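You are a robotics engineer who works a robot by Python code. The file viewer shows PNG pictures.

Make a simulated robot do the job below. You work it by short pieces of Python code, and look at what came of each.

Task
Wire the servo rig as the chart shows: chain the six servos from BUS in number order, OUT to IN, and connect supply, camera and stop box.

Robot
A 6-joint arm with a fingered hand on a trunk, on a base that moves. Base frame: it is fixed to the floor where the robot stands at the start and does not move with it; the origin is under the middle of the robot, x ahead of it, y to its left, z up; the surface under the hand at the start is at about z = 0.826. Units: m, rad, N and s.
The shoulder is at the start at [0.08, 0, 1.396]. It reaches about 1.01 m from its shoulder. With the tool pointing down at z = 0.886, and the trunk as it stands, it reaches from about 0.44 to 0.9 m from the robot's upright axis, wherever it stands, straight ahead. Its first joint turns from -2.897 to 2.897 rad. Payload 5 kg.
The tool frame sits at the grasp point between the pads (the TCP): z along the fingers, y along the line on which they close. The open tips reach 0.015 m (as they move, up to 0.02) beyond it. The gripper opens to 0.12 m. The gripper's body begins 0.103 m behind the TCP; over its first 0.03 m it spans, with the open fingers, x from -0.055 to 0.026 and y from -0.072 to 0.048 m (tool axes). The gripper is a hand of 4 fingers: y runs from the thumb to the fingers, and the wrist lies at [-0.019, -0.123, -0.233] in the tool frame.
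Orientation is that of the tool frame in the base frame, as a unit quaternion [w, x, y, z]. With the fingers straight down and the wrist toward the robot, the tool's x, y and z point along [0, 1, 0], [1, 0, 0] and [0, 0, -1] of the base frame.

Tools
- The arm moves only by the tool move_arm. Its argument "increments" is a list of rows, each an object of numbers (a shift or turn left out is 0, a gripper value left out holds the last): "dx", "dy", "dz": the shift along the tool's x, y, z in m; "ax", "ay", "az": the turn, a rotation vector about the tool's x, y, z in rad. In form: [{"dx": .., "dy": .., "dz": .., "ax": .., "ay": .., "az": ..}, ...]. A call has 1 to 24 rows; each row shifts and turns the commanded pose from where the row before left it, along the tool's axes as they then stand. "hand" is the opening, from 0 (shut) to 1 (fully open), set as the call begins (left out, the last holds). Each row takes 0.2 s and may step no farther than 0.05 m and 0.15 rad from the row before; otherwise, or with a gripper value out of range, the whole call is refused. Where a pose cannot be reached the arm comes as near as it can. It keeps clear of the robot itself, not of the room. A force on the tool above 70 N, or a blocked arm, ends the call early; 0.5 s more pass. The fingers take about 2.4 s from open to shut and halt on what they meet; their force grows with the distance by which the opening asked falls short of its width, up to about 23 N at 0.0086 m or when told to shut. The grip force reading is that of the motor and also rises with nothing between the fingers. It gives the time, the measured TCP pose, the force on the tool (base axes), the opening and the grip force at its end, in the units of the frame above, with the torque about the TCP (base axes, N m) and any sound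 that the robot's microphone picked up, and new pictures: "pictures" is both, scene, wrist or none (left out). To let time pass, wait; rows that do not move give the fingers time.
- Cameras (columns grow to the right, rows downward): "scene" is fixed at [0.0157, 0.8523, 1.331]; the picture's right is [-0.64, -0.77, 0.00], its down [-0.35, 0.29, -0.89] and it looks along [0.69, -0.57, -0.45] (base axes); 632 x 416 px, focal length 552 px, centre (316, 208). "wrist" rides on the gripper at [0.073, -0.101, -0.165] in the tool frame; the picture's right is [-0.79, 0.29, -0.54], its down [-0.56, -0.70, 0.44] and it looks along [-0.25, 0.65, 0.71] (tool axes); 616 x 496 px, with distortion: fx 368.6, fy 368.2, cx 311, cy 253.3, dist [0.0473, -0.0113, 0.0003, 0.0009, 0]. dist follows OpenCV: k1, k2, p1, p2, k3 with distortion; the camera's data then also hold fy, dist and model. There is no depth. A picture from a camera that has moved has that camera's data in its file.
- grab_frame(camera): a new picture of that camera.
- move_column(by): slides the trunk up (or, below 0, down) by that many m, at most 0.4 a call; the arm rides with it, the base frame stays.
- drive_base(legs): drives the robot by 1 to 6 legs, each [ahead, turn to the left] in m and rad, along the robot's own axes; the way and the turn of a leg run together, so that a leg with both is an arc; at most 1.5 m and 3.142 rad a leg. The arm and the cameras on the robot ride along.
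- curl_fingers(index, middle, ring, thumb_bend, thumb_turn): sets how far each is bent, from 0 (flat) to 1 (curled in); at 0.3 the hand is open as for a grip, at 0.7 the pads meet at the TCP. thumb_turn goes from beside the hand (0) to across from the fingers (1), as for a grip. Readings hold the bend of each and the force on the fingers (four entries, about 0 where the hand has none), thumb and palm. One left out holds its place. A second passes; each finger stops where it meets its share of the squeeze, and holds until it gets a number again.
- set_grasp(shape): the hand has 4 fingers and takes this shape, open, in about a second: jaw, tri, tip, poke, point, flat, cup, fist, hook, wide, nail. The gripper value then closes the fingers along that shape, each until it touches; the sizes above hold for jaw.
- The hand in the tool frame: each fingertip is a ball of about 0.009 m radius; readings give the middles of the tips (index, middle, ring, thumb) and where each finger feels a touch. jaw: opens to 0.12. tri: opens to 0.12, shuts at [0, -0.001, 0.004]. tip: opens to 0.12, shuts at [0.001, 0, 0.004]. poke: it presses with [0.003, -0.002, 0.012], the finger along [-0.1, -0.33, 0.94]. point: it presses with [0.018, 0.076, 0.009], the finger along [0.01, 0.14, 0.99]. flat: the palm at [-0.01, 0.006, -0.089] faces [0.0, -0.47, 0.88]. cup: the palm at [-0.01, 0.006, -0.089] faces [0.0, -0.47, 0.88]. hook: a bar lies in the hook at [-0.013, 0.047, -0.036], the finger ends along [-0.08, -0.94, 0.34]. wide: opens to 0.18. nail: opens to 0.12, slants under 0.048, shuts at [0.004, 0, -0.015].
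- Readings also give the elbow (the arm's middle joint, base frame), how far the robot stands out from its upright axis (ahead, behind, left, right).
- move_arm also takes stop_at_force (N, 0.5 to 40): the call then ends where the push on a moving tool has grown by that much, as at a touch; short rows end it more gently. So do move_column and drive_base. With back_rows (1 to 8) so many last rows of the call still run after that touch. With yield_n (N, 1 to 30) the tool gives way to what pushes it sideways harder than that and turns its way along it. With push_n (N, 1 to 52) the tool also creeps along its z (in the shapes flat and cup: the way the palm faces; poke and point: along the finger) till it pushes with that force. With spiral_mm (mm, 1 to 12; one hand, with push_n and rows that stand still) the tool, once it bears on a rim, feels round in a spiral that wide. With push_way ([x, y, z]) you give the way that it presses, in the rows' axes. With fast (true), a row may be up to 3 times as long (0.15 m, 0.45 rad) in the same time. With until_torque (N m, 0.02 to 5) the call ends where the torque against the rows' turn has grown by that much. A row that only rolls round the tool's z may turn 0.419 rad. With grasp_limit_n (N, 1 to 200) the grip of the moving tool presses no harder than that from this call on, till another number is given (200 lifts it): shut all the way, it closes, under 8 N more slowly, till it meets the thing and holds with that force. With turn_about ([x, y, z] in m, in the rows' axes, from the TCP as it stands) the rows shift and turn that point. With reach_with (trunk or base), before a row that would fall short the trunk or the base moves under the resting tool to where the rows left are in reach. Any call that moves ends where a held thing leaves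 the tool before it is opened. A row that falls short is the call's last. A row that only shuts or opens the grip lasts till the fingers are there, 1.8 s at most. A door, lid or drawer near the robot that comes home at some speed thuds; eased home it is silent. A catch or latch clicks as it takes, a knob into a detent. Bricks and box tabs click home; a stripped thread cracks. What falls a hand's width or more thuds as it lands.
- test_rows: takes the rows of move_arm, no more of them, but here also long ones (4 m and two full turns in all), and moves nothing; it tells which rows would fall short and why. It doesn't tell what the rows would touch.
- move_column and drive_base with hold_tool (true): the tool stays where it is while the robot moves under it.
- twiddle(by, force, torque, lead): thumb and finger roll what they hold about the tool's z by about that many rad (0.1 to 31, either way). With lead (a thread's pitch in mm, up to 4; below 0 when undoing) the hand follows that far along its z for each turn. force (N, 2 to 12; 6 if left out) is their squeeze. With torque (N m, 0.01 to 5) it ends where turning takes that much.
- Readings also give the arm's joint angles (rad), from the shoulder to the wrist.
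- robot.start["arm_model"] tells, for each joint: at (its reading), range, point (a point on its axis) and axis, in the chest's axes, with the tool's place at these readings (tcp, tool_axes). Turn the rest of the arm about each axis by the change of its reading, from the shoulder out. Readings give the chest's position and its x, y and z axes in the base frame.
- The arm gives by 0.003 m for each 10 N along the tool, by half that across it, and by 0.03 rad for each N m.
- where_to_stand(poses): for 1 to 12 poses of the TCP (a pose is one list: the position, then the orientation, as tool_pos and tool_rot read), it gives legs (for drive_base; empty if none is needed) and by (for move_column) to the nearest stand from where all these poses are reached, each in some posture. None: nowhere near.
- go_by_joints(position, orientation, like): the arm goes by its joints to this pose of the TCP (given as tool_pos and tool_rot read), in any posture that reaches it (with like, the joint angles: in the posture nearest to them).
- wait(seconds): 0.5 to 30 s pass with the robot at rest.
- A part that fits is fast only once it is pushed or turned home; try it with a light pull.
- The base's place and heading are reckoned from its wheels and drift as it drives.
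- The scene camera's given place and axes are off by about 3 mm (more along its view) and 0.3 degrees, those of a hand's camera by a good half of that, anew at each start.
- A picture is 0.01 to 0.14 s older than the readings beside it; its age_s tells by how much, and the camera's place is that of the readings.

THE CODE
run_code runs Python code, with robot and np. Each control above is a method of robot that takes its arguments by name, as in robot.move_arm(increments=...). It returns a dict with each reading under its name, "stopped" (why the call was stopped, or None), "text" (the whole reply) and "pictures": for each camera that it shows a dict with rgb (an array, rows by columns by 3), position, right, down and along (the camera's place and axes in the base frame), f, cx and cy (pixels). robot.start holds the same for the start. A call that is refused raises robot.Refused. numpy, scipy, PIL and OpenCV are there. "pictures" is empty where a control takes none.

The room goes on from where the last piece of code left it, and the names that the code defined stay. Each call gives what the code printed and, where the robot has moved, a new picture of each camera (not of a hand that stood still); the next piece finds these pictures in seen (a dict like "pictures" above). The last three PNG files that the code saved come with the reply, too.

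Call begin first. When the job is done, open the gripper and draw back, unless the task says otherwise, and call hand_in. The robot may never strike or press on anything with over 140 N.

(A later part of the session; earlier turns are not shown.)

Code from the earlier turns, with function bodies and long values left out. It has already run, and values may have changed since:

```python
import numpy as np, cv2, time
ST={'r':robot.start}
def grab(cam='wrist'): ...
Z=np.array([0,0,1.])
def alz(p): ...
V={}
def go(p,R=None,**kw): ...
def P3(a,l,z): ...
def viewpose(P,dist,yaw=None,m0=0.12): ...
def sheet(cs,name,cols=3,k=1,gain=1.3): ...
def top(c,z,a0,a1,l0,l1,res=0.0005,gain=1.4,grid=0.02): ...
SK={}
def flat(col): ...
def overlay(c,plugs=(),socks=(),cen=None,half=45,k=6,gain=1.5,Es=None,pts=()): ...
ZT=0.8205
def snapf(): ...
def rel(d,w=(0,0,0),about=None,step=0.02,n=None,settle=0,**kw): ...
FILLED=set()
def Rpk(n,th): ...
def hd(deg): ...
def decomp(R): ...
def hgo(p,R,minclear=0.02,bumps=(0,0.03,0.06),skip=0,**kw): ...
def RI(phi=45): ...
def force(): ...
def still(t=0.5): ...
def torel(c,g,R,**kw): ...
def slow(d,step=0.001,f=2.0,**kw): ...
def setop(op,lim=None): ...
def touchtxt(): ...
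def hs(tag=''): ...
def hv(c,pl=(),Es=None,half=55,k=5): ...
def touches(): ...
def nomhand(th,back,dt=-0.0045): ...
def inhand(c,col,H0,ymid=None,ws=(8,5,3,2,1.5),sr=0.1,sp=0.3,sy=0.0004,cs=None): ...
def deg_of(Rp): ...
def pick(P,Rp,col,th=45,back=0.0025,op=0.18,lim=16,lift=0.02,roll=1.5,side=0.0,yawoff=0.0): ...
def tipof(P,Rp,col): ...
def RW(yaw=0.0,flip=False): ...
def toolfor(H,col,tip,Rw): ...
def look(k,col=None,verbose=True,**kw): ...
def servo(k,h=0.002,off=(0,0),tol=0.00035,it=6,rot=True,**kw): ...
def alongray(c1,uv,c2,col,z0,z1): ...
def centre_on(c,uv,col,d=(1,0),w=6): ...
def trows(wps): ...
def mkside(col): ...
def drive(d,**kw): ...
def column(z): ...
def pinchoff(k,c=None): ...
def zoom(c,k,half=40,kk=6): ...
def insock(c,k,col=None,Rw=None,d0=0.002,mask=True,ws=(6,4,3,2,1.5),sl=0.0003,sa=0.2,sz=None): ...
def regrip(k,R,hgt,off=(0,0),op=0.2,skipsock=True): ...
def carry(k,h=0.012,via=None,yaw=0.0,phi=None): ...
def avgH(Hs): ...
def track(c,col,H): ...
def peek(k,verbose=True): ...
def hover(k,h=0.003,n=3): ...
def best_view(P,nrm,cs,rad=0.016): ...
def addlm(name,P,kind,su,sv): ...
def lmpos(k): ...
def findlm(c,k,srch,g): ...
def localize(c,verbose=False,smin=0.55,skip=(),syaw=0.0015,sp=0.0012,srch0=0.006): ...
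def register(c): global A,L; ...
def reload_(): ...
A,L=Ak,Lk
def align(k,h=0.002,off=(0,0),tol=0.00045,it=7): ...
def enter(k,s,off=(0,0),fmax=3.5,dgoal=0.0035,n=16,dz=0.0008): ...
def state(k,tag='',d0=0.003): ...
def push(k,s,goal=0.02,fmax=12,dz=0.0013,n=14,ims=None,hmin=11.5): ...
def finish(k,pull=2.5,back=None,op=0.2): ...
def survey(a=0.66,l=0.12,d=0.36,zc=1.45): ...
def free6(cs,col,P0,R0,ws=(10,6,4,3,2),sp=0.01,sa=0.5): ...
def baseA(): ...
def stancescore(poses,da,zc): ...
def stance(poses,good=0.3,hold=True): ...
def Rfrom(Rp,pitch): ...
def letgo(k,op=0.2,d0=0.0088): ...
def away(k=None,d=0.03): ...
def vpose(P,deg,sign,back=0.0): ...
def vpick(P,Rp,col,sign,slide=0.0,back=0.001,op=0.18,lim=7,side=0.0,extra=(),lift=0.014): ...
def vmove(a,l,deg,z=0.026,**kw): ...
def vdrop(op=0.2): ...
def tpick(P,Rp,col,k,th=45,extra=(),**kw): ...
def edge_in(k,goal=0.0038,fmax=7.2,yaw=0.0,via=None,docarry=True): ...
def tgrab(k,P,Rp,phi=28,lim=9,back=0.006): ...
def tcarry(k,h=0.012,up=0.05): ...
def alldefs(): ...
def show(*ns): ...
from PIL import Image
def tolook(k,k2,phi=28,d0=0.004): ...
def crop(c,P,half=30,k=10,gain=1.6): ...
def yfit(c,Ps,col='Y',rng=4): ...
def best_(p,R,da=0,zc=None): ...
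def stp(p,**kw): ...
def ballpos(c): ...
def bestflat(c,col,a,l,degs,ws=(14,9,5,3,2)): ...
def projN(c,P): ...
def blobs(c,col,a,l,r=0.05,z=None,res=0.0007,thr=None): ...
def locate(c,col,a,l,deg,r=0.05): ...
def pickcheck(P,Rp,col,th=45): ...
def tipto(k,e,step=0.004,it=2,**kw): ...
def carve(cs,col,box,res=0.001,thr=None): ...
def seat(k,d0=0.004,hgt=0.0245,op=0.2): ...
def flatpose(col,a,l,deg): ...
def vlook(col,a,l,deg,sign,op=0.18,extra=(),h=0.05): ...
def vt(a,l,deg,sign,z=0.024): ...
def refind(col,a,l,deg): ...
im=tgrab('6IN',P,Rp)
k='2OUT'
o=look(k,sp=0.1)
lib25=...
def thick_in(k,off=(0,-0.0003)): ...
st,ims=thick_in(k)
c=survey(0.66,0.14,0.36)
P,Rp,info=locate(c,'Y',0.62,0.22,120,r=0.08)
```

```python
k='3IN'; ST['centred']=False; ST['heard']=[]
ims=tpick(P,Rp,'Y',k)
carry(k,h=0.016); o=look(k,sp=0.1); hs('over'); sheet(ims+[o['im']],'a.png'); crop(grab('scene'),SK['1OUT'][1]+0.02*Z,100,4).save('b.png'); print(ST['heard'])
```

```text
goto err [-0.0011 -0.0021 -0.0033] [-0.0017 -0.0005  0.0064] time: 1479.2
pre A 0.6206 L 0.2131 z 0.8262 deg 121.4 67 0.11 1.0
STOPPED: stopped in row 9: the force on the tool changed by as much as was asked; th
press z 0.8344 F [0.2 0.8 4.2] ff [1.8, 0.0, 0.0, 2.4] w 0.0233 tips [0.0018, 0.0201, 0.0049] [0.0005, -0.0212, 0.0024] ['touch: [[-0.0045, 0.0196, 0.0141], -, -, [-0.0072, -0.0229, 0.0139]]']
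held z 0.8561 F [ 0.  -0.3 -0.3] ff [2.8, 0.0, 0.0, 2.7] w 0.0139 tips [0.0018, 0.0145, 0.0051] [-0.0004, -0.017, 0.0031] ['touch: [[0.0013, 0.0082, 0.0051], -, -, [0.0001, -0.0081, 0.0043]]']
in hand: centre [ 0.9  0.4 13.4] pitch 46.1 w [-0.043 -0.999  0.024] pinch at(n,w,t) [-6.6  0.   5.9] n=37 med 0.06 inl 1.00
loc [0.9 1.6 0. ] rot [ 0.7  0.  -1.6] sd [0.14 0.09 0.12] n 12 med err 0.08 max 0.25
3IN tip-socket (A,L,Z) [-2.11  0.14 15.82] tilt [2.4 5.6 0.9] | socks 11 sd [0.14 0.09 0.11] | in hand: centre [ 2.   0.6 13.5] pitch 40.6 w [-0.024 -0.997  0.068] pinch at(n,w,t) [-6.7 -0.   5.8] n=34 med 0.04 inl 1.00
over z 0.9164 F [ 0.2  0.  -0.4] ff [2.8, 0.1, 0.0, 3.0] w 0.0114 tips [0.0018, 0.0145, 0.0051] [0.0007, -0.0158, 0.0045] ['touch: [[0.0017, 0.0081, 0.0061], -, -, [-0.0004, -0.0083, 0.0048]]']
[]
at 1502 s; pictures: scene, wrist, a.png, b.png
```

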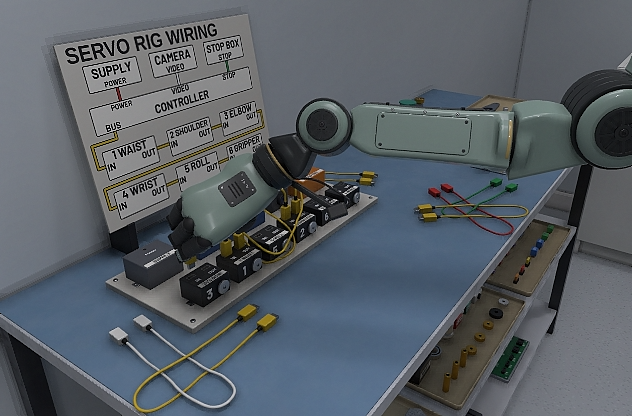

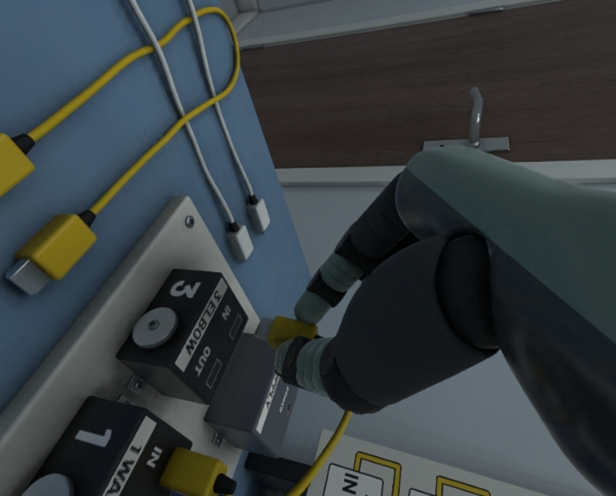

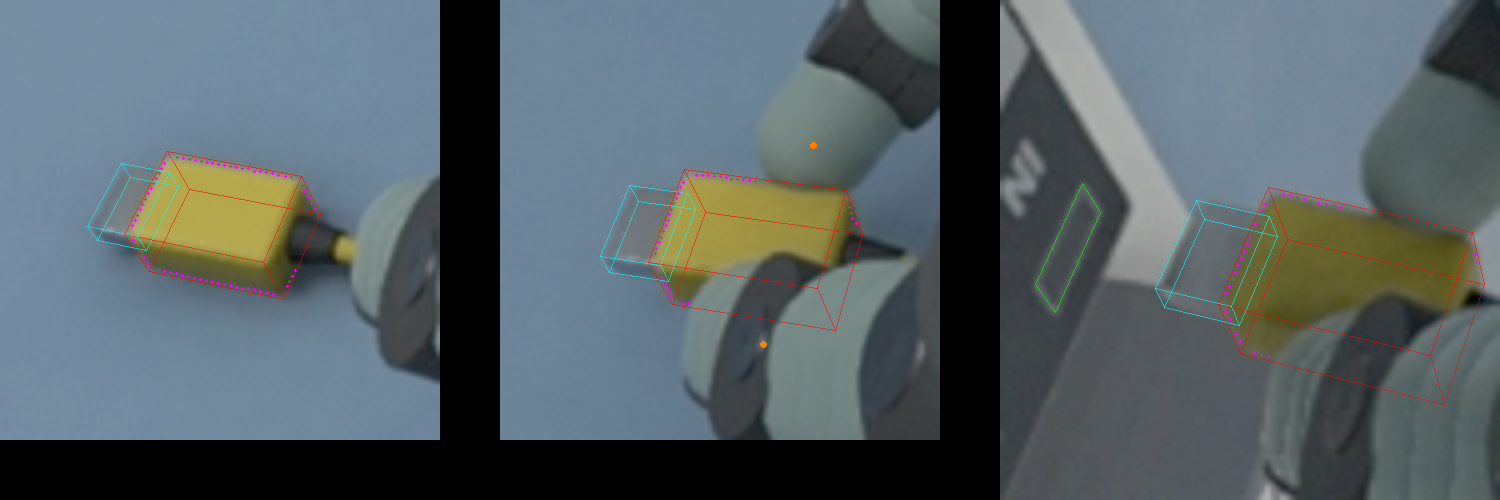

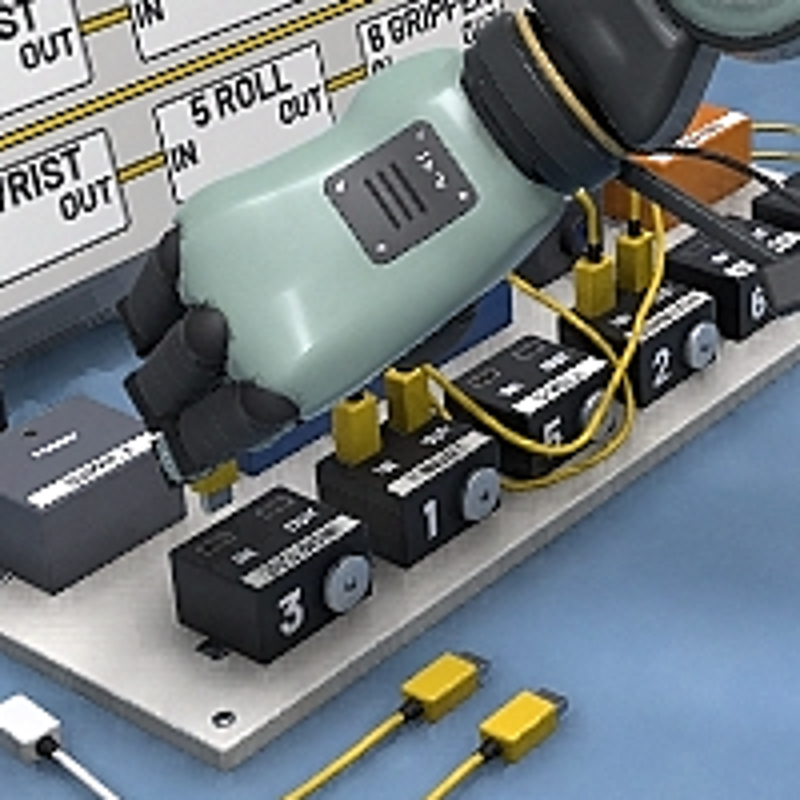

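```python
st,ims=edge_in(k,docarry=False); print(st,ST['heard']); sheet(ims,'a.png')
if st=='standing':
    s,ims=seat(k); sheet(ims,'b.png'); print(ST['heard'],FILLED)
```

```text
3IN tip-socket (A,L,Z) [-0.21 -0.19  2.99] tilt [-0.3  1.4 -0.3] | socks 9 sd [0.15 0.09 0.1 ] | in hand: centre [ 2.1  0.3 13.2] pitch 39.3 w [-0.019 -0.998  0.057] pinch at(n,w,t) [-5.9 -0.   5.5] n=35 med 0.04 inl 1.00
enter: in steps 11 tip [ 0.5  0.2 -3. ] F [-1.1  0.8  4.5]
no snap [(2.8, 4.3), (3.4, 5.2), (3.6, 5.2), (4.3, 6.5)]   pinch [-5.2  0.5 21.8] on plug [-4.1 -0.9  5.8] F [-1.6  0.8  6.5] ff 7.2 depth 4.3 lean 1 0 yaw 4 n=33
released: depth 4.4 off [ 0.1 -0.2] top leans (A,L) -1.1 -0.4 yaw 1.2 sd [0.9 1.7 1.7] n=53 med 0.06 F [ 0.1 -0.1 -0.2]
standing []
regrip off [ 0.3  0.1 -0. ] 9
  pinch [-1.   0.6 24. ] on plug [-6.  -0.7 -0.5] F [-0.1  1.  -0.2] ff 11.2 depth 4.0 lean -4 0 yaw 2 n=58
  >> heard: snap
snap [(4.0, 2.0), (4.0, 2.9), (4.0, 4.5), (4.2, 6.5), (4.6, 7.7), (5.1, 8.1), (5.5, 9.2), (8.9, 7.0), (9.3, 8.1)]   pinch [ 0.5 -0.1 18.3] on plug [-5.6  0.1 -0.3] F [0.3 0.6 8.1] ff 11.6 depth 9.3 lean 1 0 yaw 4 n=44
released: depth 9.3 off [ 0.1 -0.1] top leans (A,L) 3.3 0.7 yaw 7.1 sd [1.1 2.2 1.4] n=51 med 0.12 F [0.1 0.1 0.3]
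depth 9.4 off [ 0.1 -0.3] top leans (A,L) 0.3 0.3 yaw 0.4 sd [0.8 1.8 1.3] n=69 med 0.07
[] {'1IN', '1OUT', '3IN', '2IN', '2OUT', 'BUS'}
at 1566 s; pictures: scene, wrist, a.png, b.png
```

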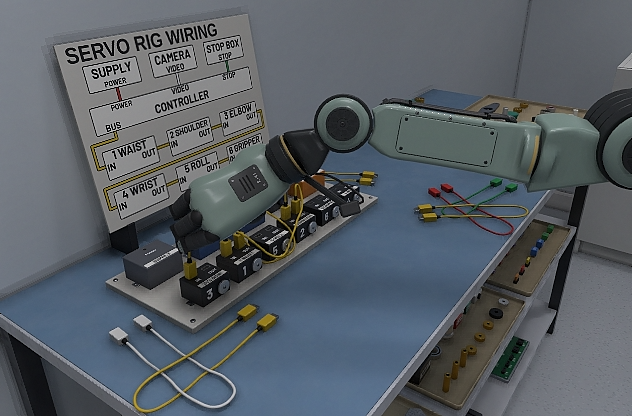

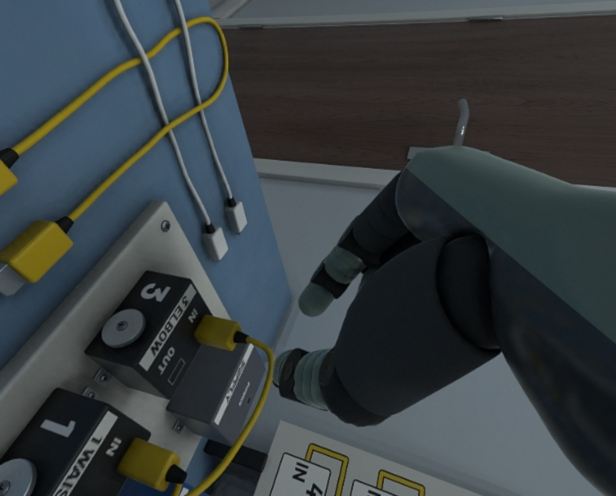

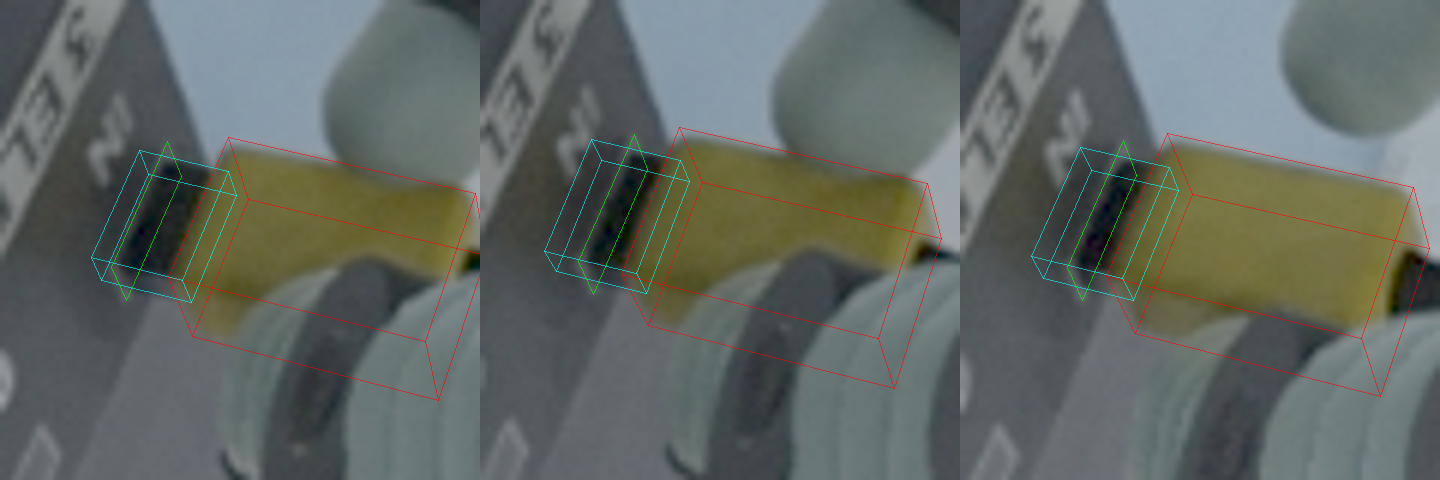

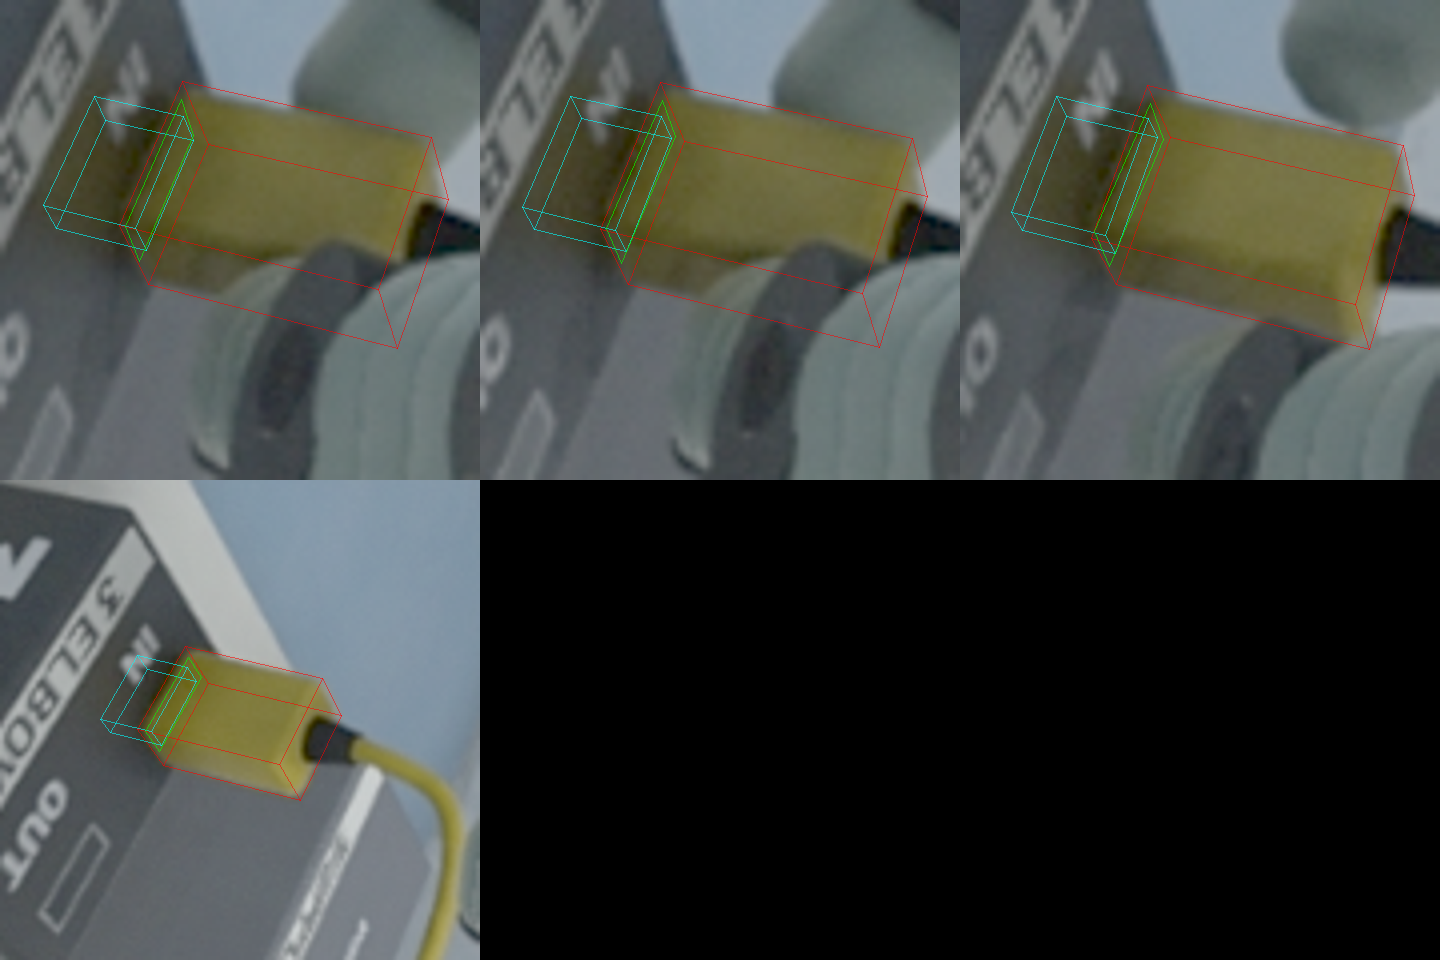

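```python
rel(-0.03*A+0.04*Z,step=0.012)
c=survey(0.76,0.20,0.38); c1=c
top(c,0.866,0.62,0.95,-0.08,0.45,res=0.0005).save('b.png')
crop(grab('scene'),P3(0.79,0.24,0.89),90,5).save('a.png')
```

```text
loc [-0.7  0.6  0.2] rot [-0.  -0.1  2.1] sd [0.17 0.15 0.17] n 28 med err 0.07 max 0.25
at 1574 s; pictures: scene, wrist, b.png, a.png
```

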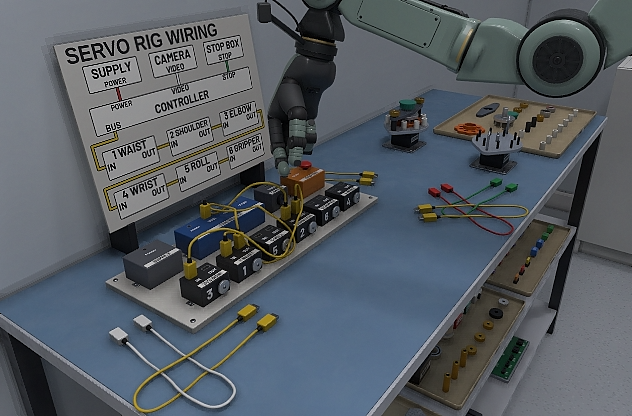

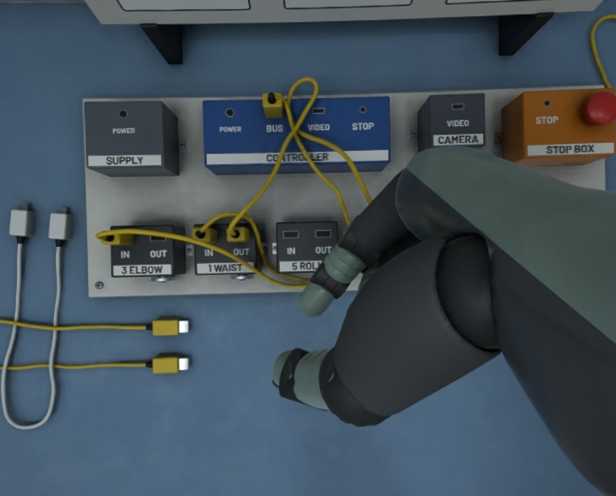

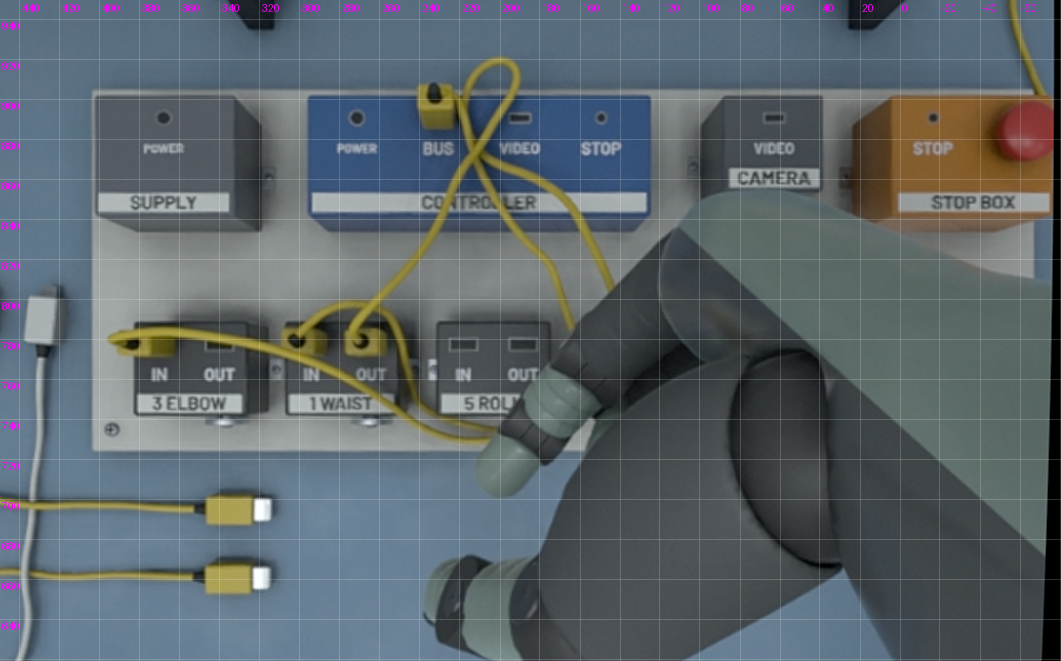

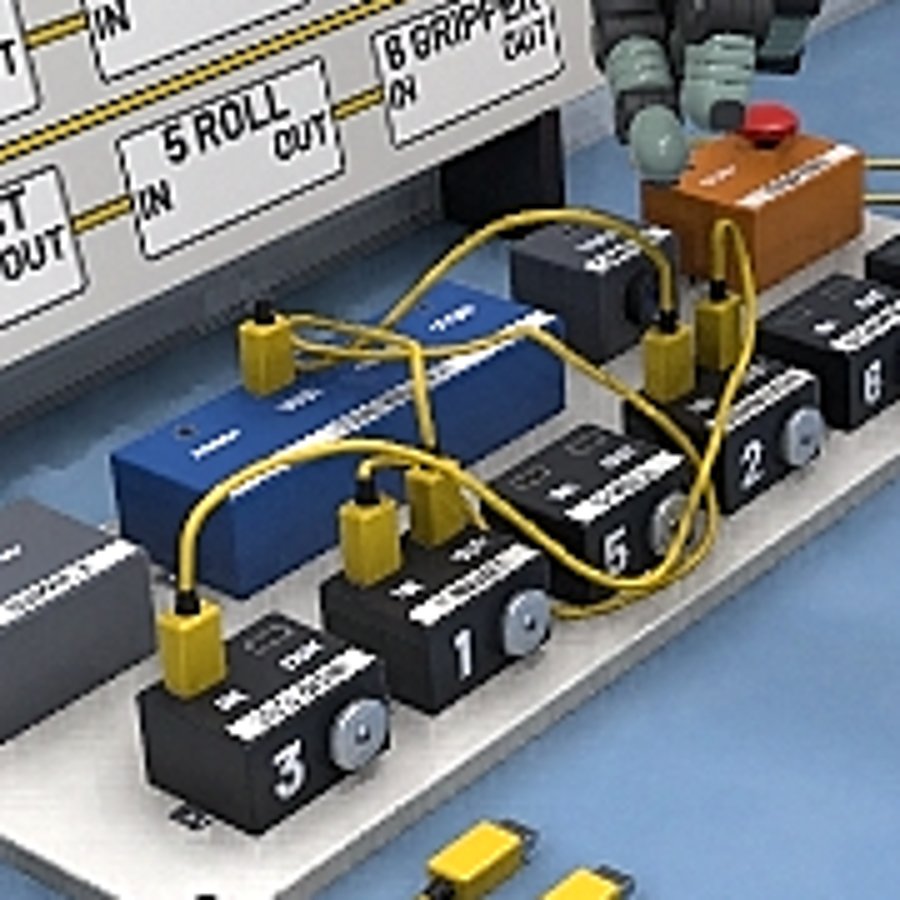

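```python
p,R=viewpose(P3(0.56,-0.24,0.83),0.36); 
try: hgo(p,R)
except Exception as e: print(e)
still(); c=snapf(); V['right']=c
top(c,ZT+0.003,0.42,0.74,-0.38,-0.02,res=0.0003,gain=1.5).save('b.png'); print(alz(c['position']))
```

```text
[ 0.45   -0.133   1.1528]
at 1579 s; pictures: scene, wrist, b.png
```

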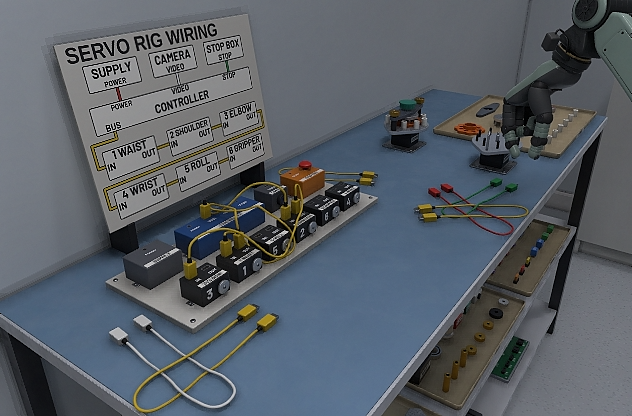

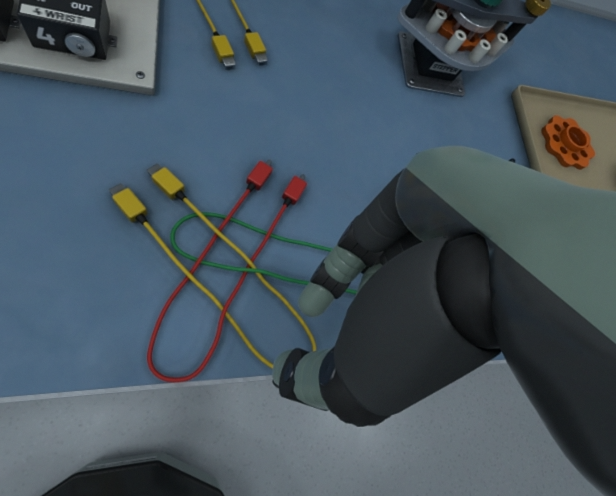

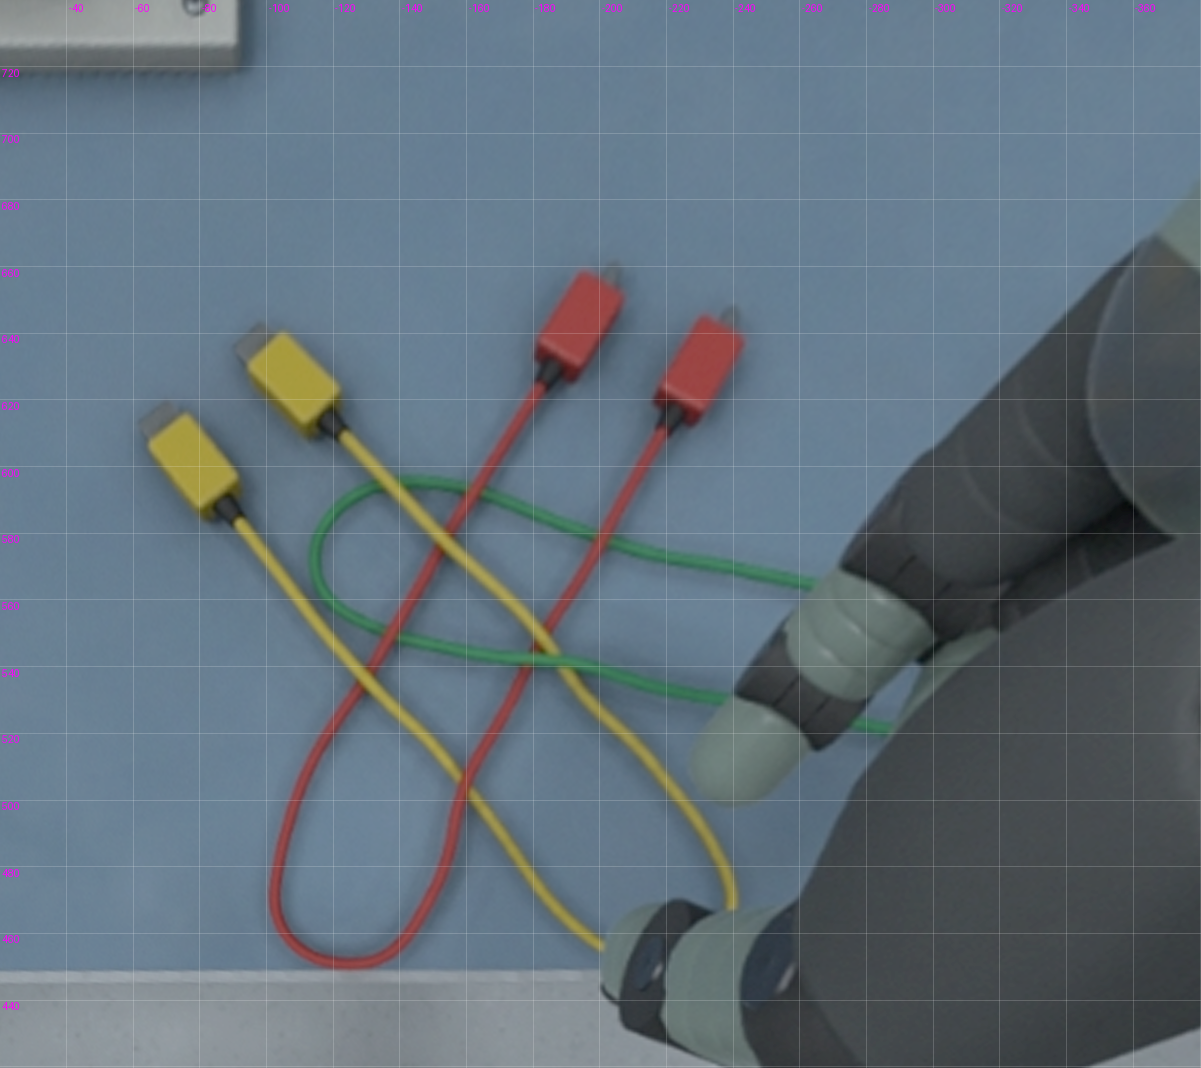

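```python
hgo(P3(0.60,0.15,0.98),Rpk(hd(90),0))
wp=[(0.58,0.375,-115),(0.515,0.41,-135),(0.51,0.33,-105)]
print([float(best_(*vt(*w_,-1))) for w_ in wp])
P,Rp,im=vlook('Y',0.650,0.353,-90,-1,extra=[vt(*w_,-1) for w_ in wp])
ims=vpick(P,Rp,'Y',-1,lift=0.010); 
for w_ in wp[:2]: vmove(*w_,z=0.020); pinch(1)
still(); sheet([im]+ims,'a.png')
```

```text
[0.58, 0.34, 0.51]
found A 0.6476 L 0.3514 z 0.8261 deg -90.1 72 0.13 1.0
pre A 0.6490 L 0.3519 z 0.8262 deg -90.0 73 0.11 1.0
STOPPED: stopped in row 8: the force on the tool changed by as much as was asked; th
press z 0.8367 F [-0.3  0.3  0.6] ff [0.7, 0.0, 0.1, 0.0] w 0.0216 tips [0.0006, 0.02, 0.0052] [-0.0008, -0.0212, 0.0036] ['touch: [[0.0051, 0.0215, 0.0145], -, -, -]']
held z 0.8453 F [-0.2  0.1 -0.2] ff [7.3, 0.1, 0.1, 7.3] w 0.0072 tips [0.0023, 0.0138, 0.0052] [0.0007, -0.0156, 0.0036] ['touch: [[0.0024, 0.0079, 0.0044], -, -, [0.0001, -0.0076, 0.0051]]']
at 1605 s; pictures: scene, wrist, a.png
```

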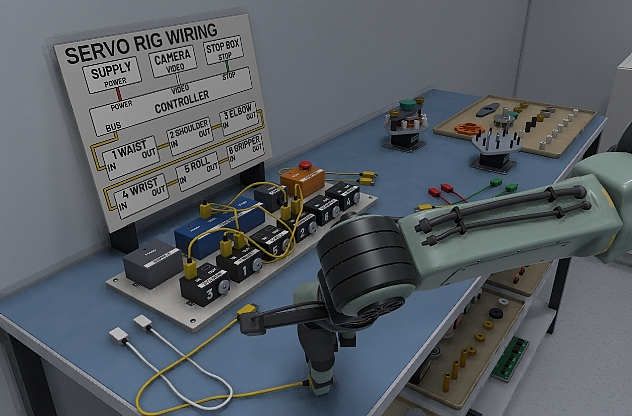

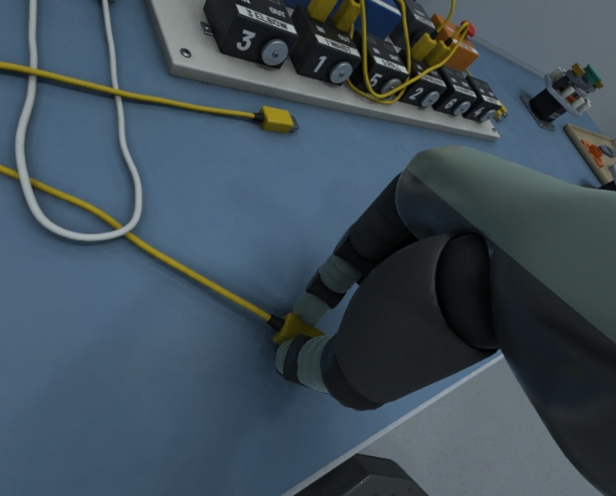

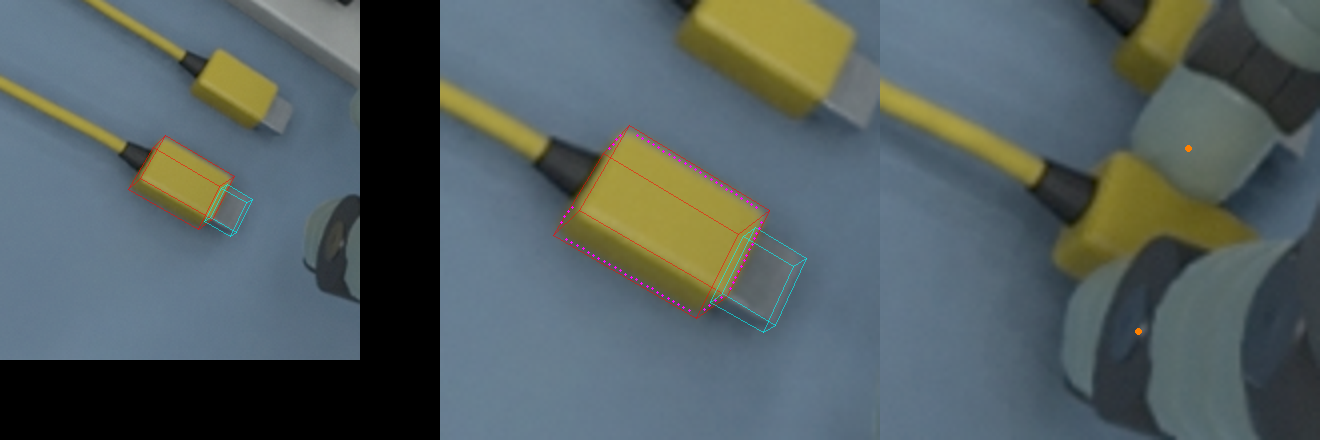

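```python
print(best_(*vt(0.475,0.47,-140,-1)))
vmove(0.475,0.47,-140,z=0.022); still(); crop(grab('scene'),P3(0.62,0.48,ZT),90,4).save('a.png')
```

```text
0.33
at 1608 s; pictures: scene, wrist, a.png
```

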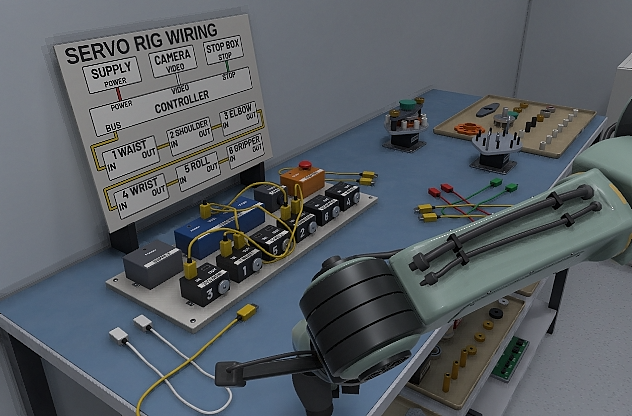

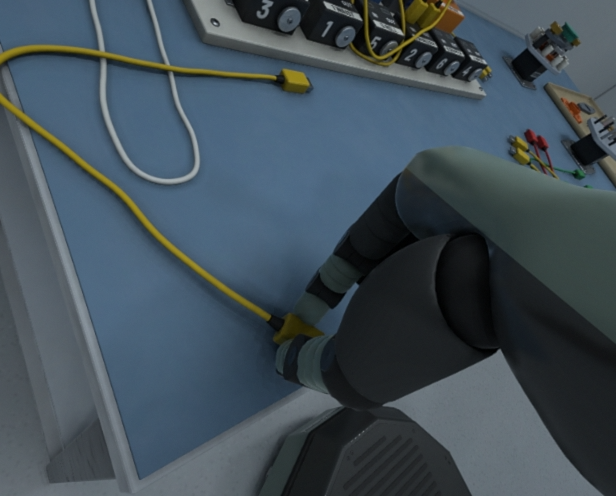

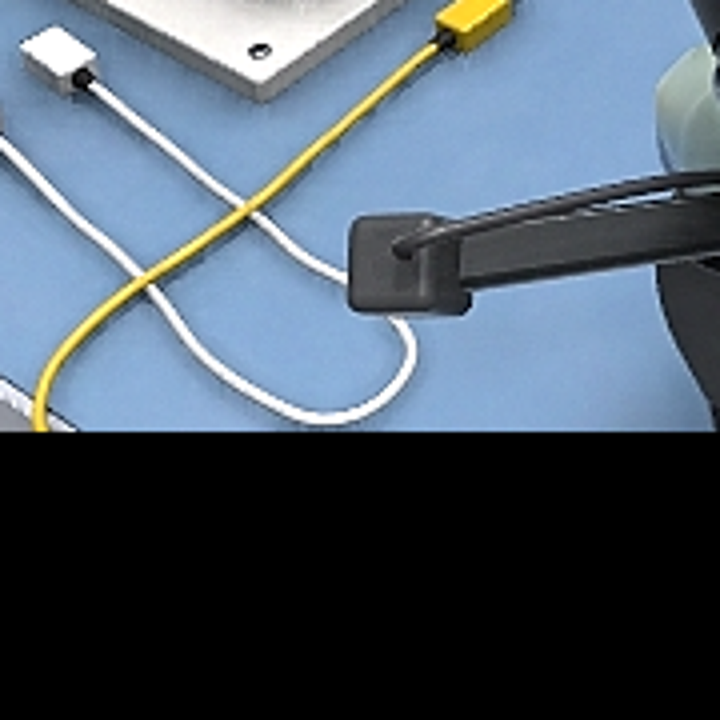

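```python
wp=[(0.485,0.45,-130,0.055),(0.505,0.33,-105,0.055),(0.52,0.2,-95,0.045),(0.535,0.08,-80,0.024),(0.58,0.03,-20,0.022),(0.66,0.04,12,0.022)]
print([float(best_(*vt(*w_[:3],-1,z=w_[3]))) for w_ in wp])
ims=[]
for w_ in wp: 
    vmove(*w_[:3],z=w_[3]); pinch(1); ims.append(Image.fromarray(grab('scene')['rgb']).crop((60,180,560,416)))
vdrop(); P,Rp,im=refind('Y',0.66,0.04,0); pickcheck(P,Rp,'Y'); sheet(ims,'a.png')
```

```text
[0.28, 0.48, 0.19, 0.08, 0.41, 0.37]
STOPPED: stopped in row 6: the force on the tool changed by as much as was asked; th
found A 0.6668 L 0.0375 z 0.8263 deg -34.4 68 0.11 1.0
clear 0.0305 (0, 6) 0.0419 (0, 2) reach [-0.01, 0.18, 0.07]
at 1633 s; pictures: scene, wrist, a.png
```

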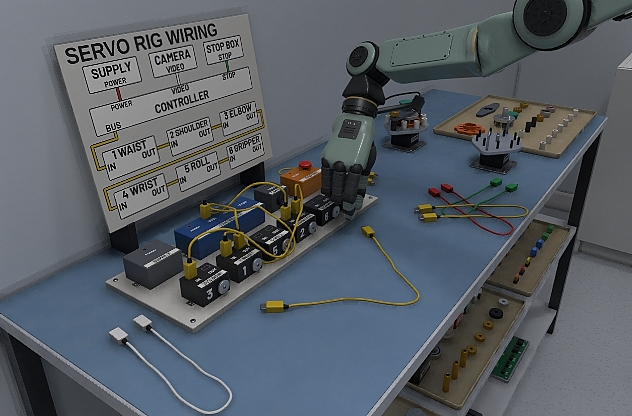

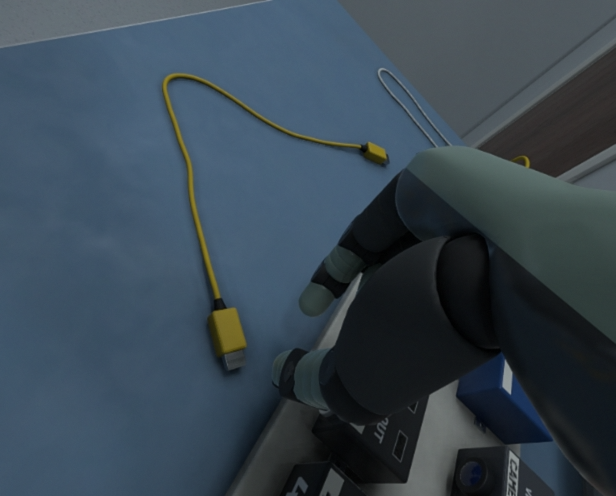

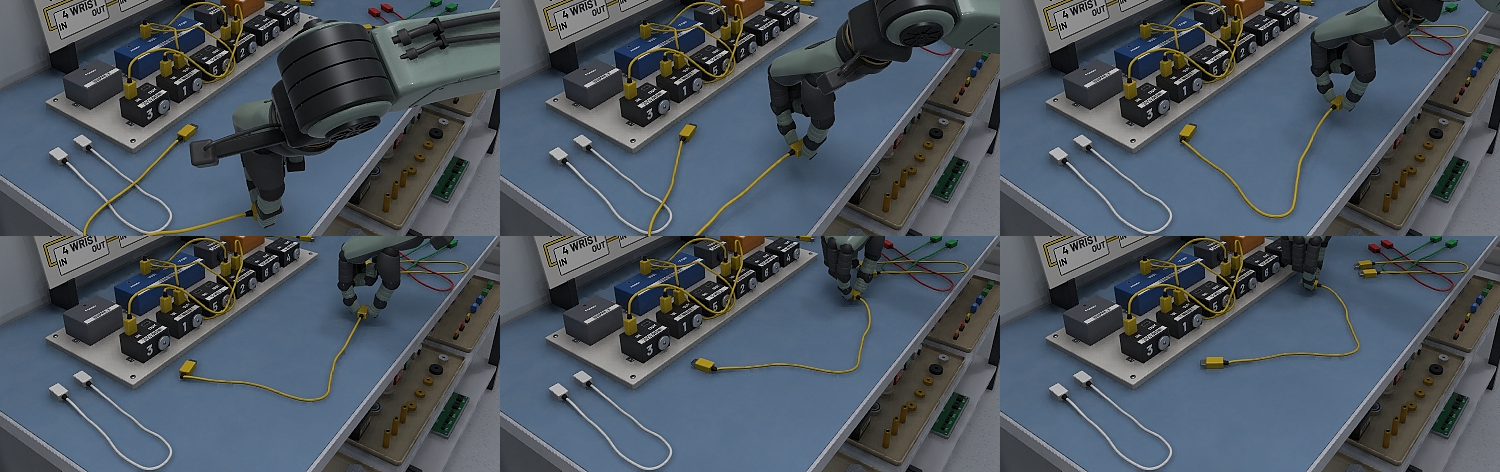

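```python
rel(-0.05*A+0.02*Z,step=0.012)
hgo(P3(0.66,0.04,0.92),Rpk(hd(90),0.2))
k='4IN'; ST['centred']=False; ST['heard']=[]
ims=tpick(P,Rp,'Y',k); sheet(ims,'a.png')
```

```text
stance: now -0.01 -> 0.10  drive -0.060 chest 1.38
base [-0.0562, -0.0155, 0.27]
chest z 1.3802 [0.049, 0.412, 0.0, 1.634, 0.188, -1.403, 0.056]
pre A 0.6665 L 0.0399 z 0.8260 deg -34.5 66 0.12 1.0
STOPPED: stopped in row 11: the force on the tool changed by as much as was asked; t
press z 0.8339 F [-0.1 -0.3  4.4] ff [0.5, 0.0, 0.0, 2.3] w 0.0246 tips [0.0014, 0.0183, 0.0038] [0.001, -0.021, 0.0027] ['touch: [[-0.0041, 0.0197, 0.0137], -, -, [-0.0062, -0.0234, 0.0143]]']
held z 0.8561 F [ 0.2 -0.3 -0.2] ff [1.6, 0.0, 0.0, 1.7] w 0.0171 tips [0.0023, 0.0173, 0.0033] [0.0006, -0.0162, 0.0033] ['touch: [[0.0012, 0.0093, 0.0054], -, -, [-0.0002, -0.0066, 0.0039]]']
in hand: centre [ 1.8  1.3 14.4] pitch 45.4 w [-0.054 -0.998  0.013] pinch at(n,w,t) [-7.5  0.   6.2] n=37 med 0.04 inl 1.00
at 1663 s; pictures: scene, wrist, a.png
```

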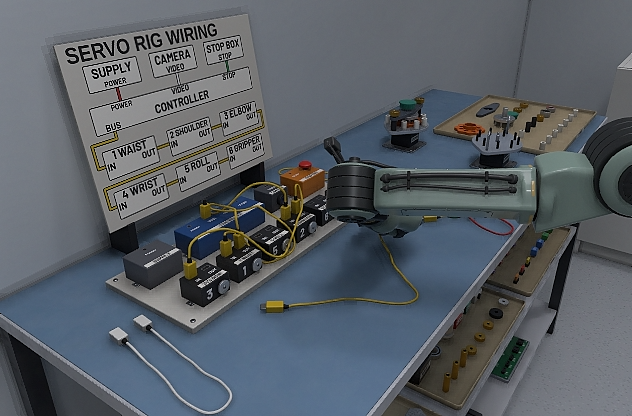

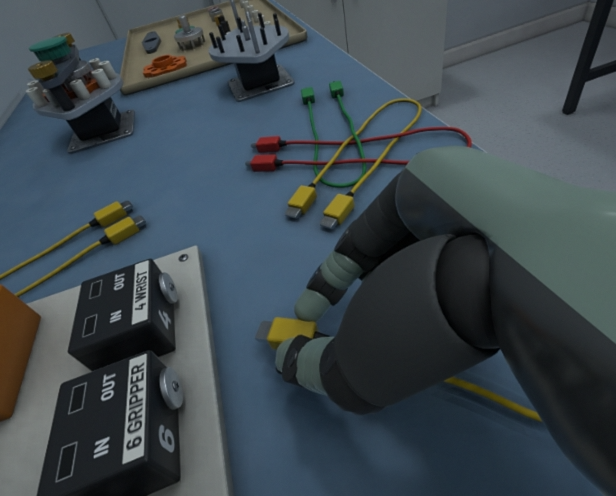

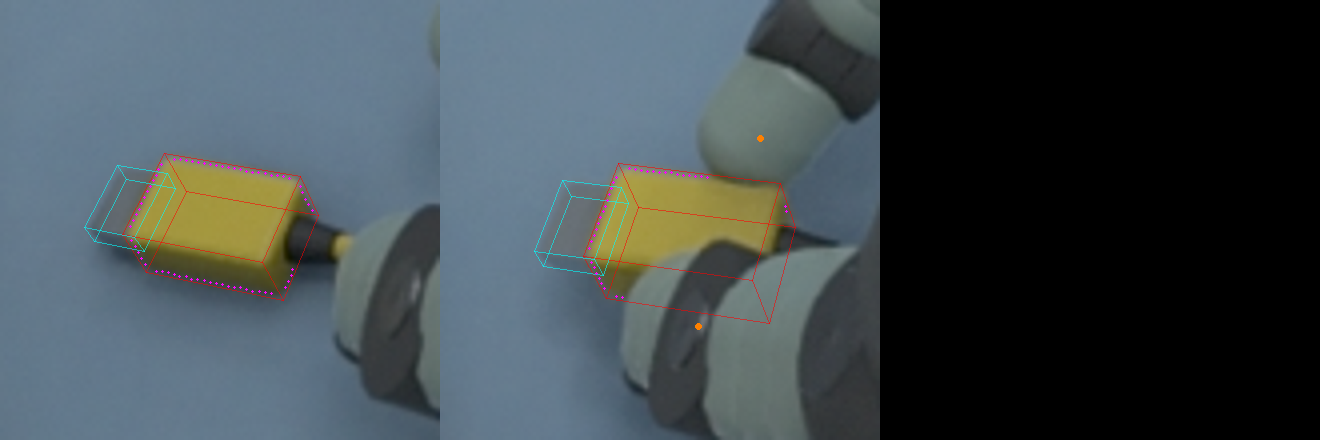

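```python
go(P3(0.65,0.03,0.88),step=0.01); hgo(P3(0.65,0.0,0.895),Rpk(hd(70),np.radians(15)),step=0.012,astep=0.07); hs('mid'); im0=hv(snapf(),k=4)
print(best_(SK[k][1]+0.03*Z,RI(45)),best_(SK[k][1]+0.08*Z-0.075*A,RI(45)))
carry(k,h=0.016); o=look(k,sp=0.1); hs('over'); sheet([im0,o['im'],crop(grab('scene'),SK[k][1]+0.02*Z,62,4)],'a.png')
```

```text
mid z 0.8945 F [-0.5  0.1  0. ] ff [2.5, 0.0, 0.0, 2.5] w 0.0132 tips [0.0015, 0.0158, 0.0043] [0.0001, -0.0154, 0.0033] ['touch: [[0.0024, 0.0095, 0.0051], -, -, [-0.0001, -0.0074, 0.0039]]']
0.81 0.6
loc [ 1.9 -3.5  0.8] rot [ 0.  -0.  -2.7] sd [0.21 0.18 0.2 ] n 24 med err 0.08 max 0.26
4IN tip-socket (A,L,Z) [ 0.96  1.61 14.49] tilt [1.9 2.4 0.9] | socks 21 sd [0.17 0.16 0.14] | in hand: centre [ 1.8  1.3 14.3] pitch 42.9 w [-0.043 -0.998  0.052] pinch at(n,w,t) [-7.3 -0.   6.2] n=38 med 0.06 inl 0.97
over z 0.9137 F [-0.1  0.1 -0.2] ff [2.7, 0.0, 0.0, 2.7] w 0.0139 tips [0.0015, 0.0158, 0.0043] [0.0001, -0.0154, 0.0033] ['touch: [[0.0014, 0.0078, 0.0057], -, -, [0.0001, -0.008, 0.0054]]']
at 1683 s; pictures: scene, wrist, a.png
```

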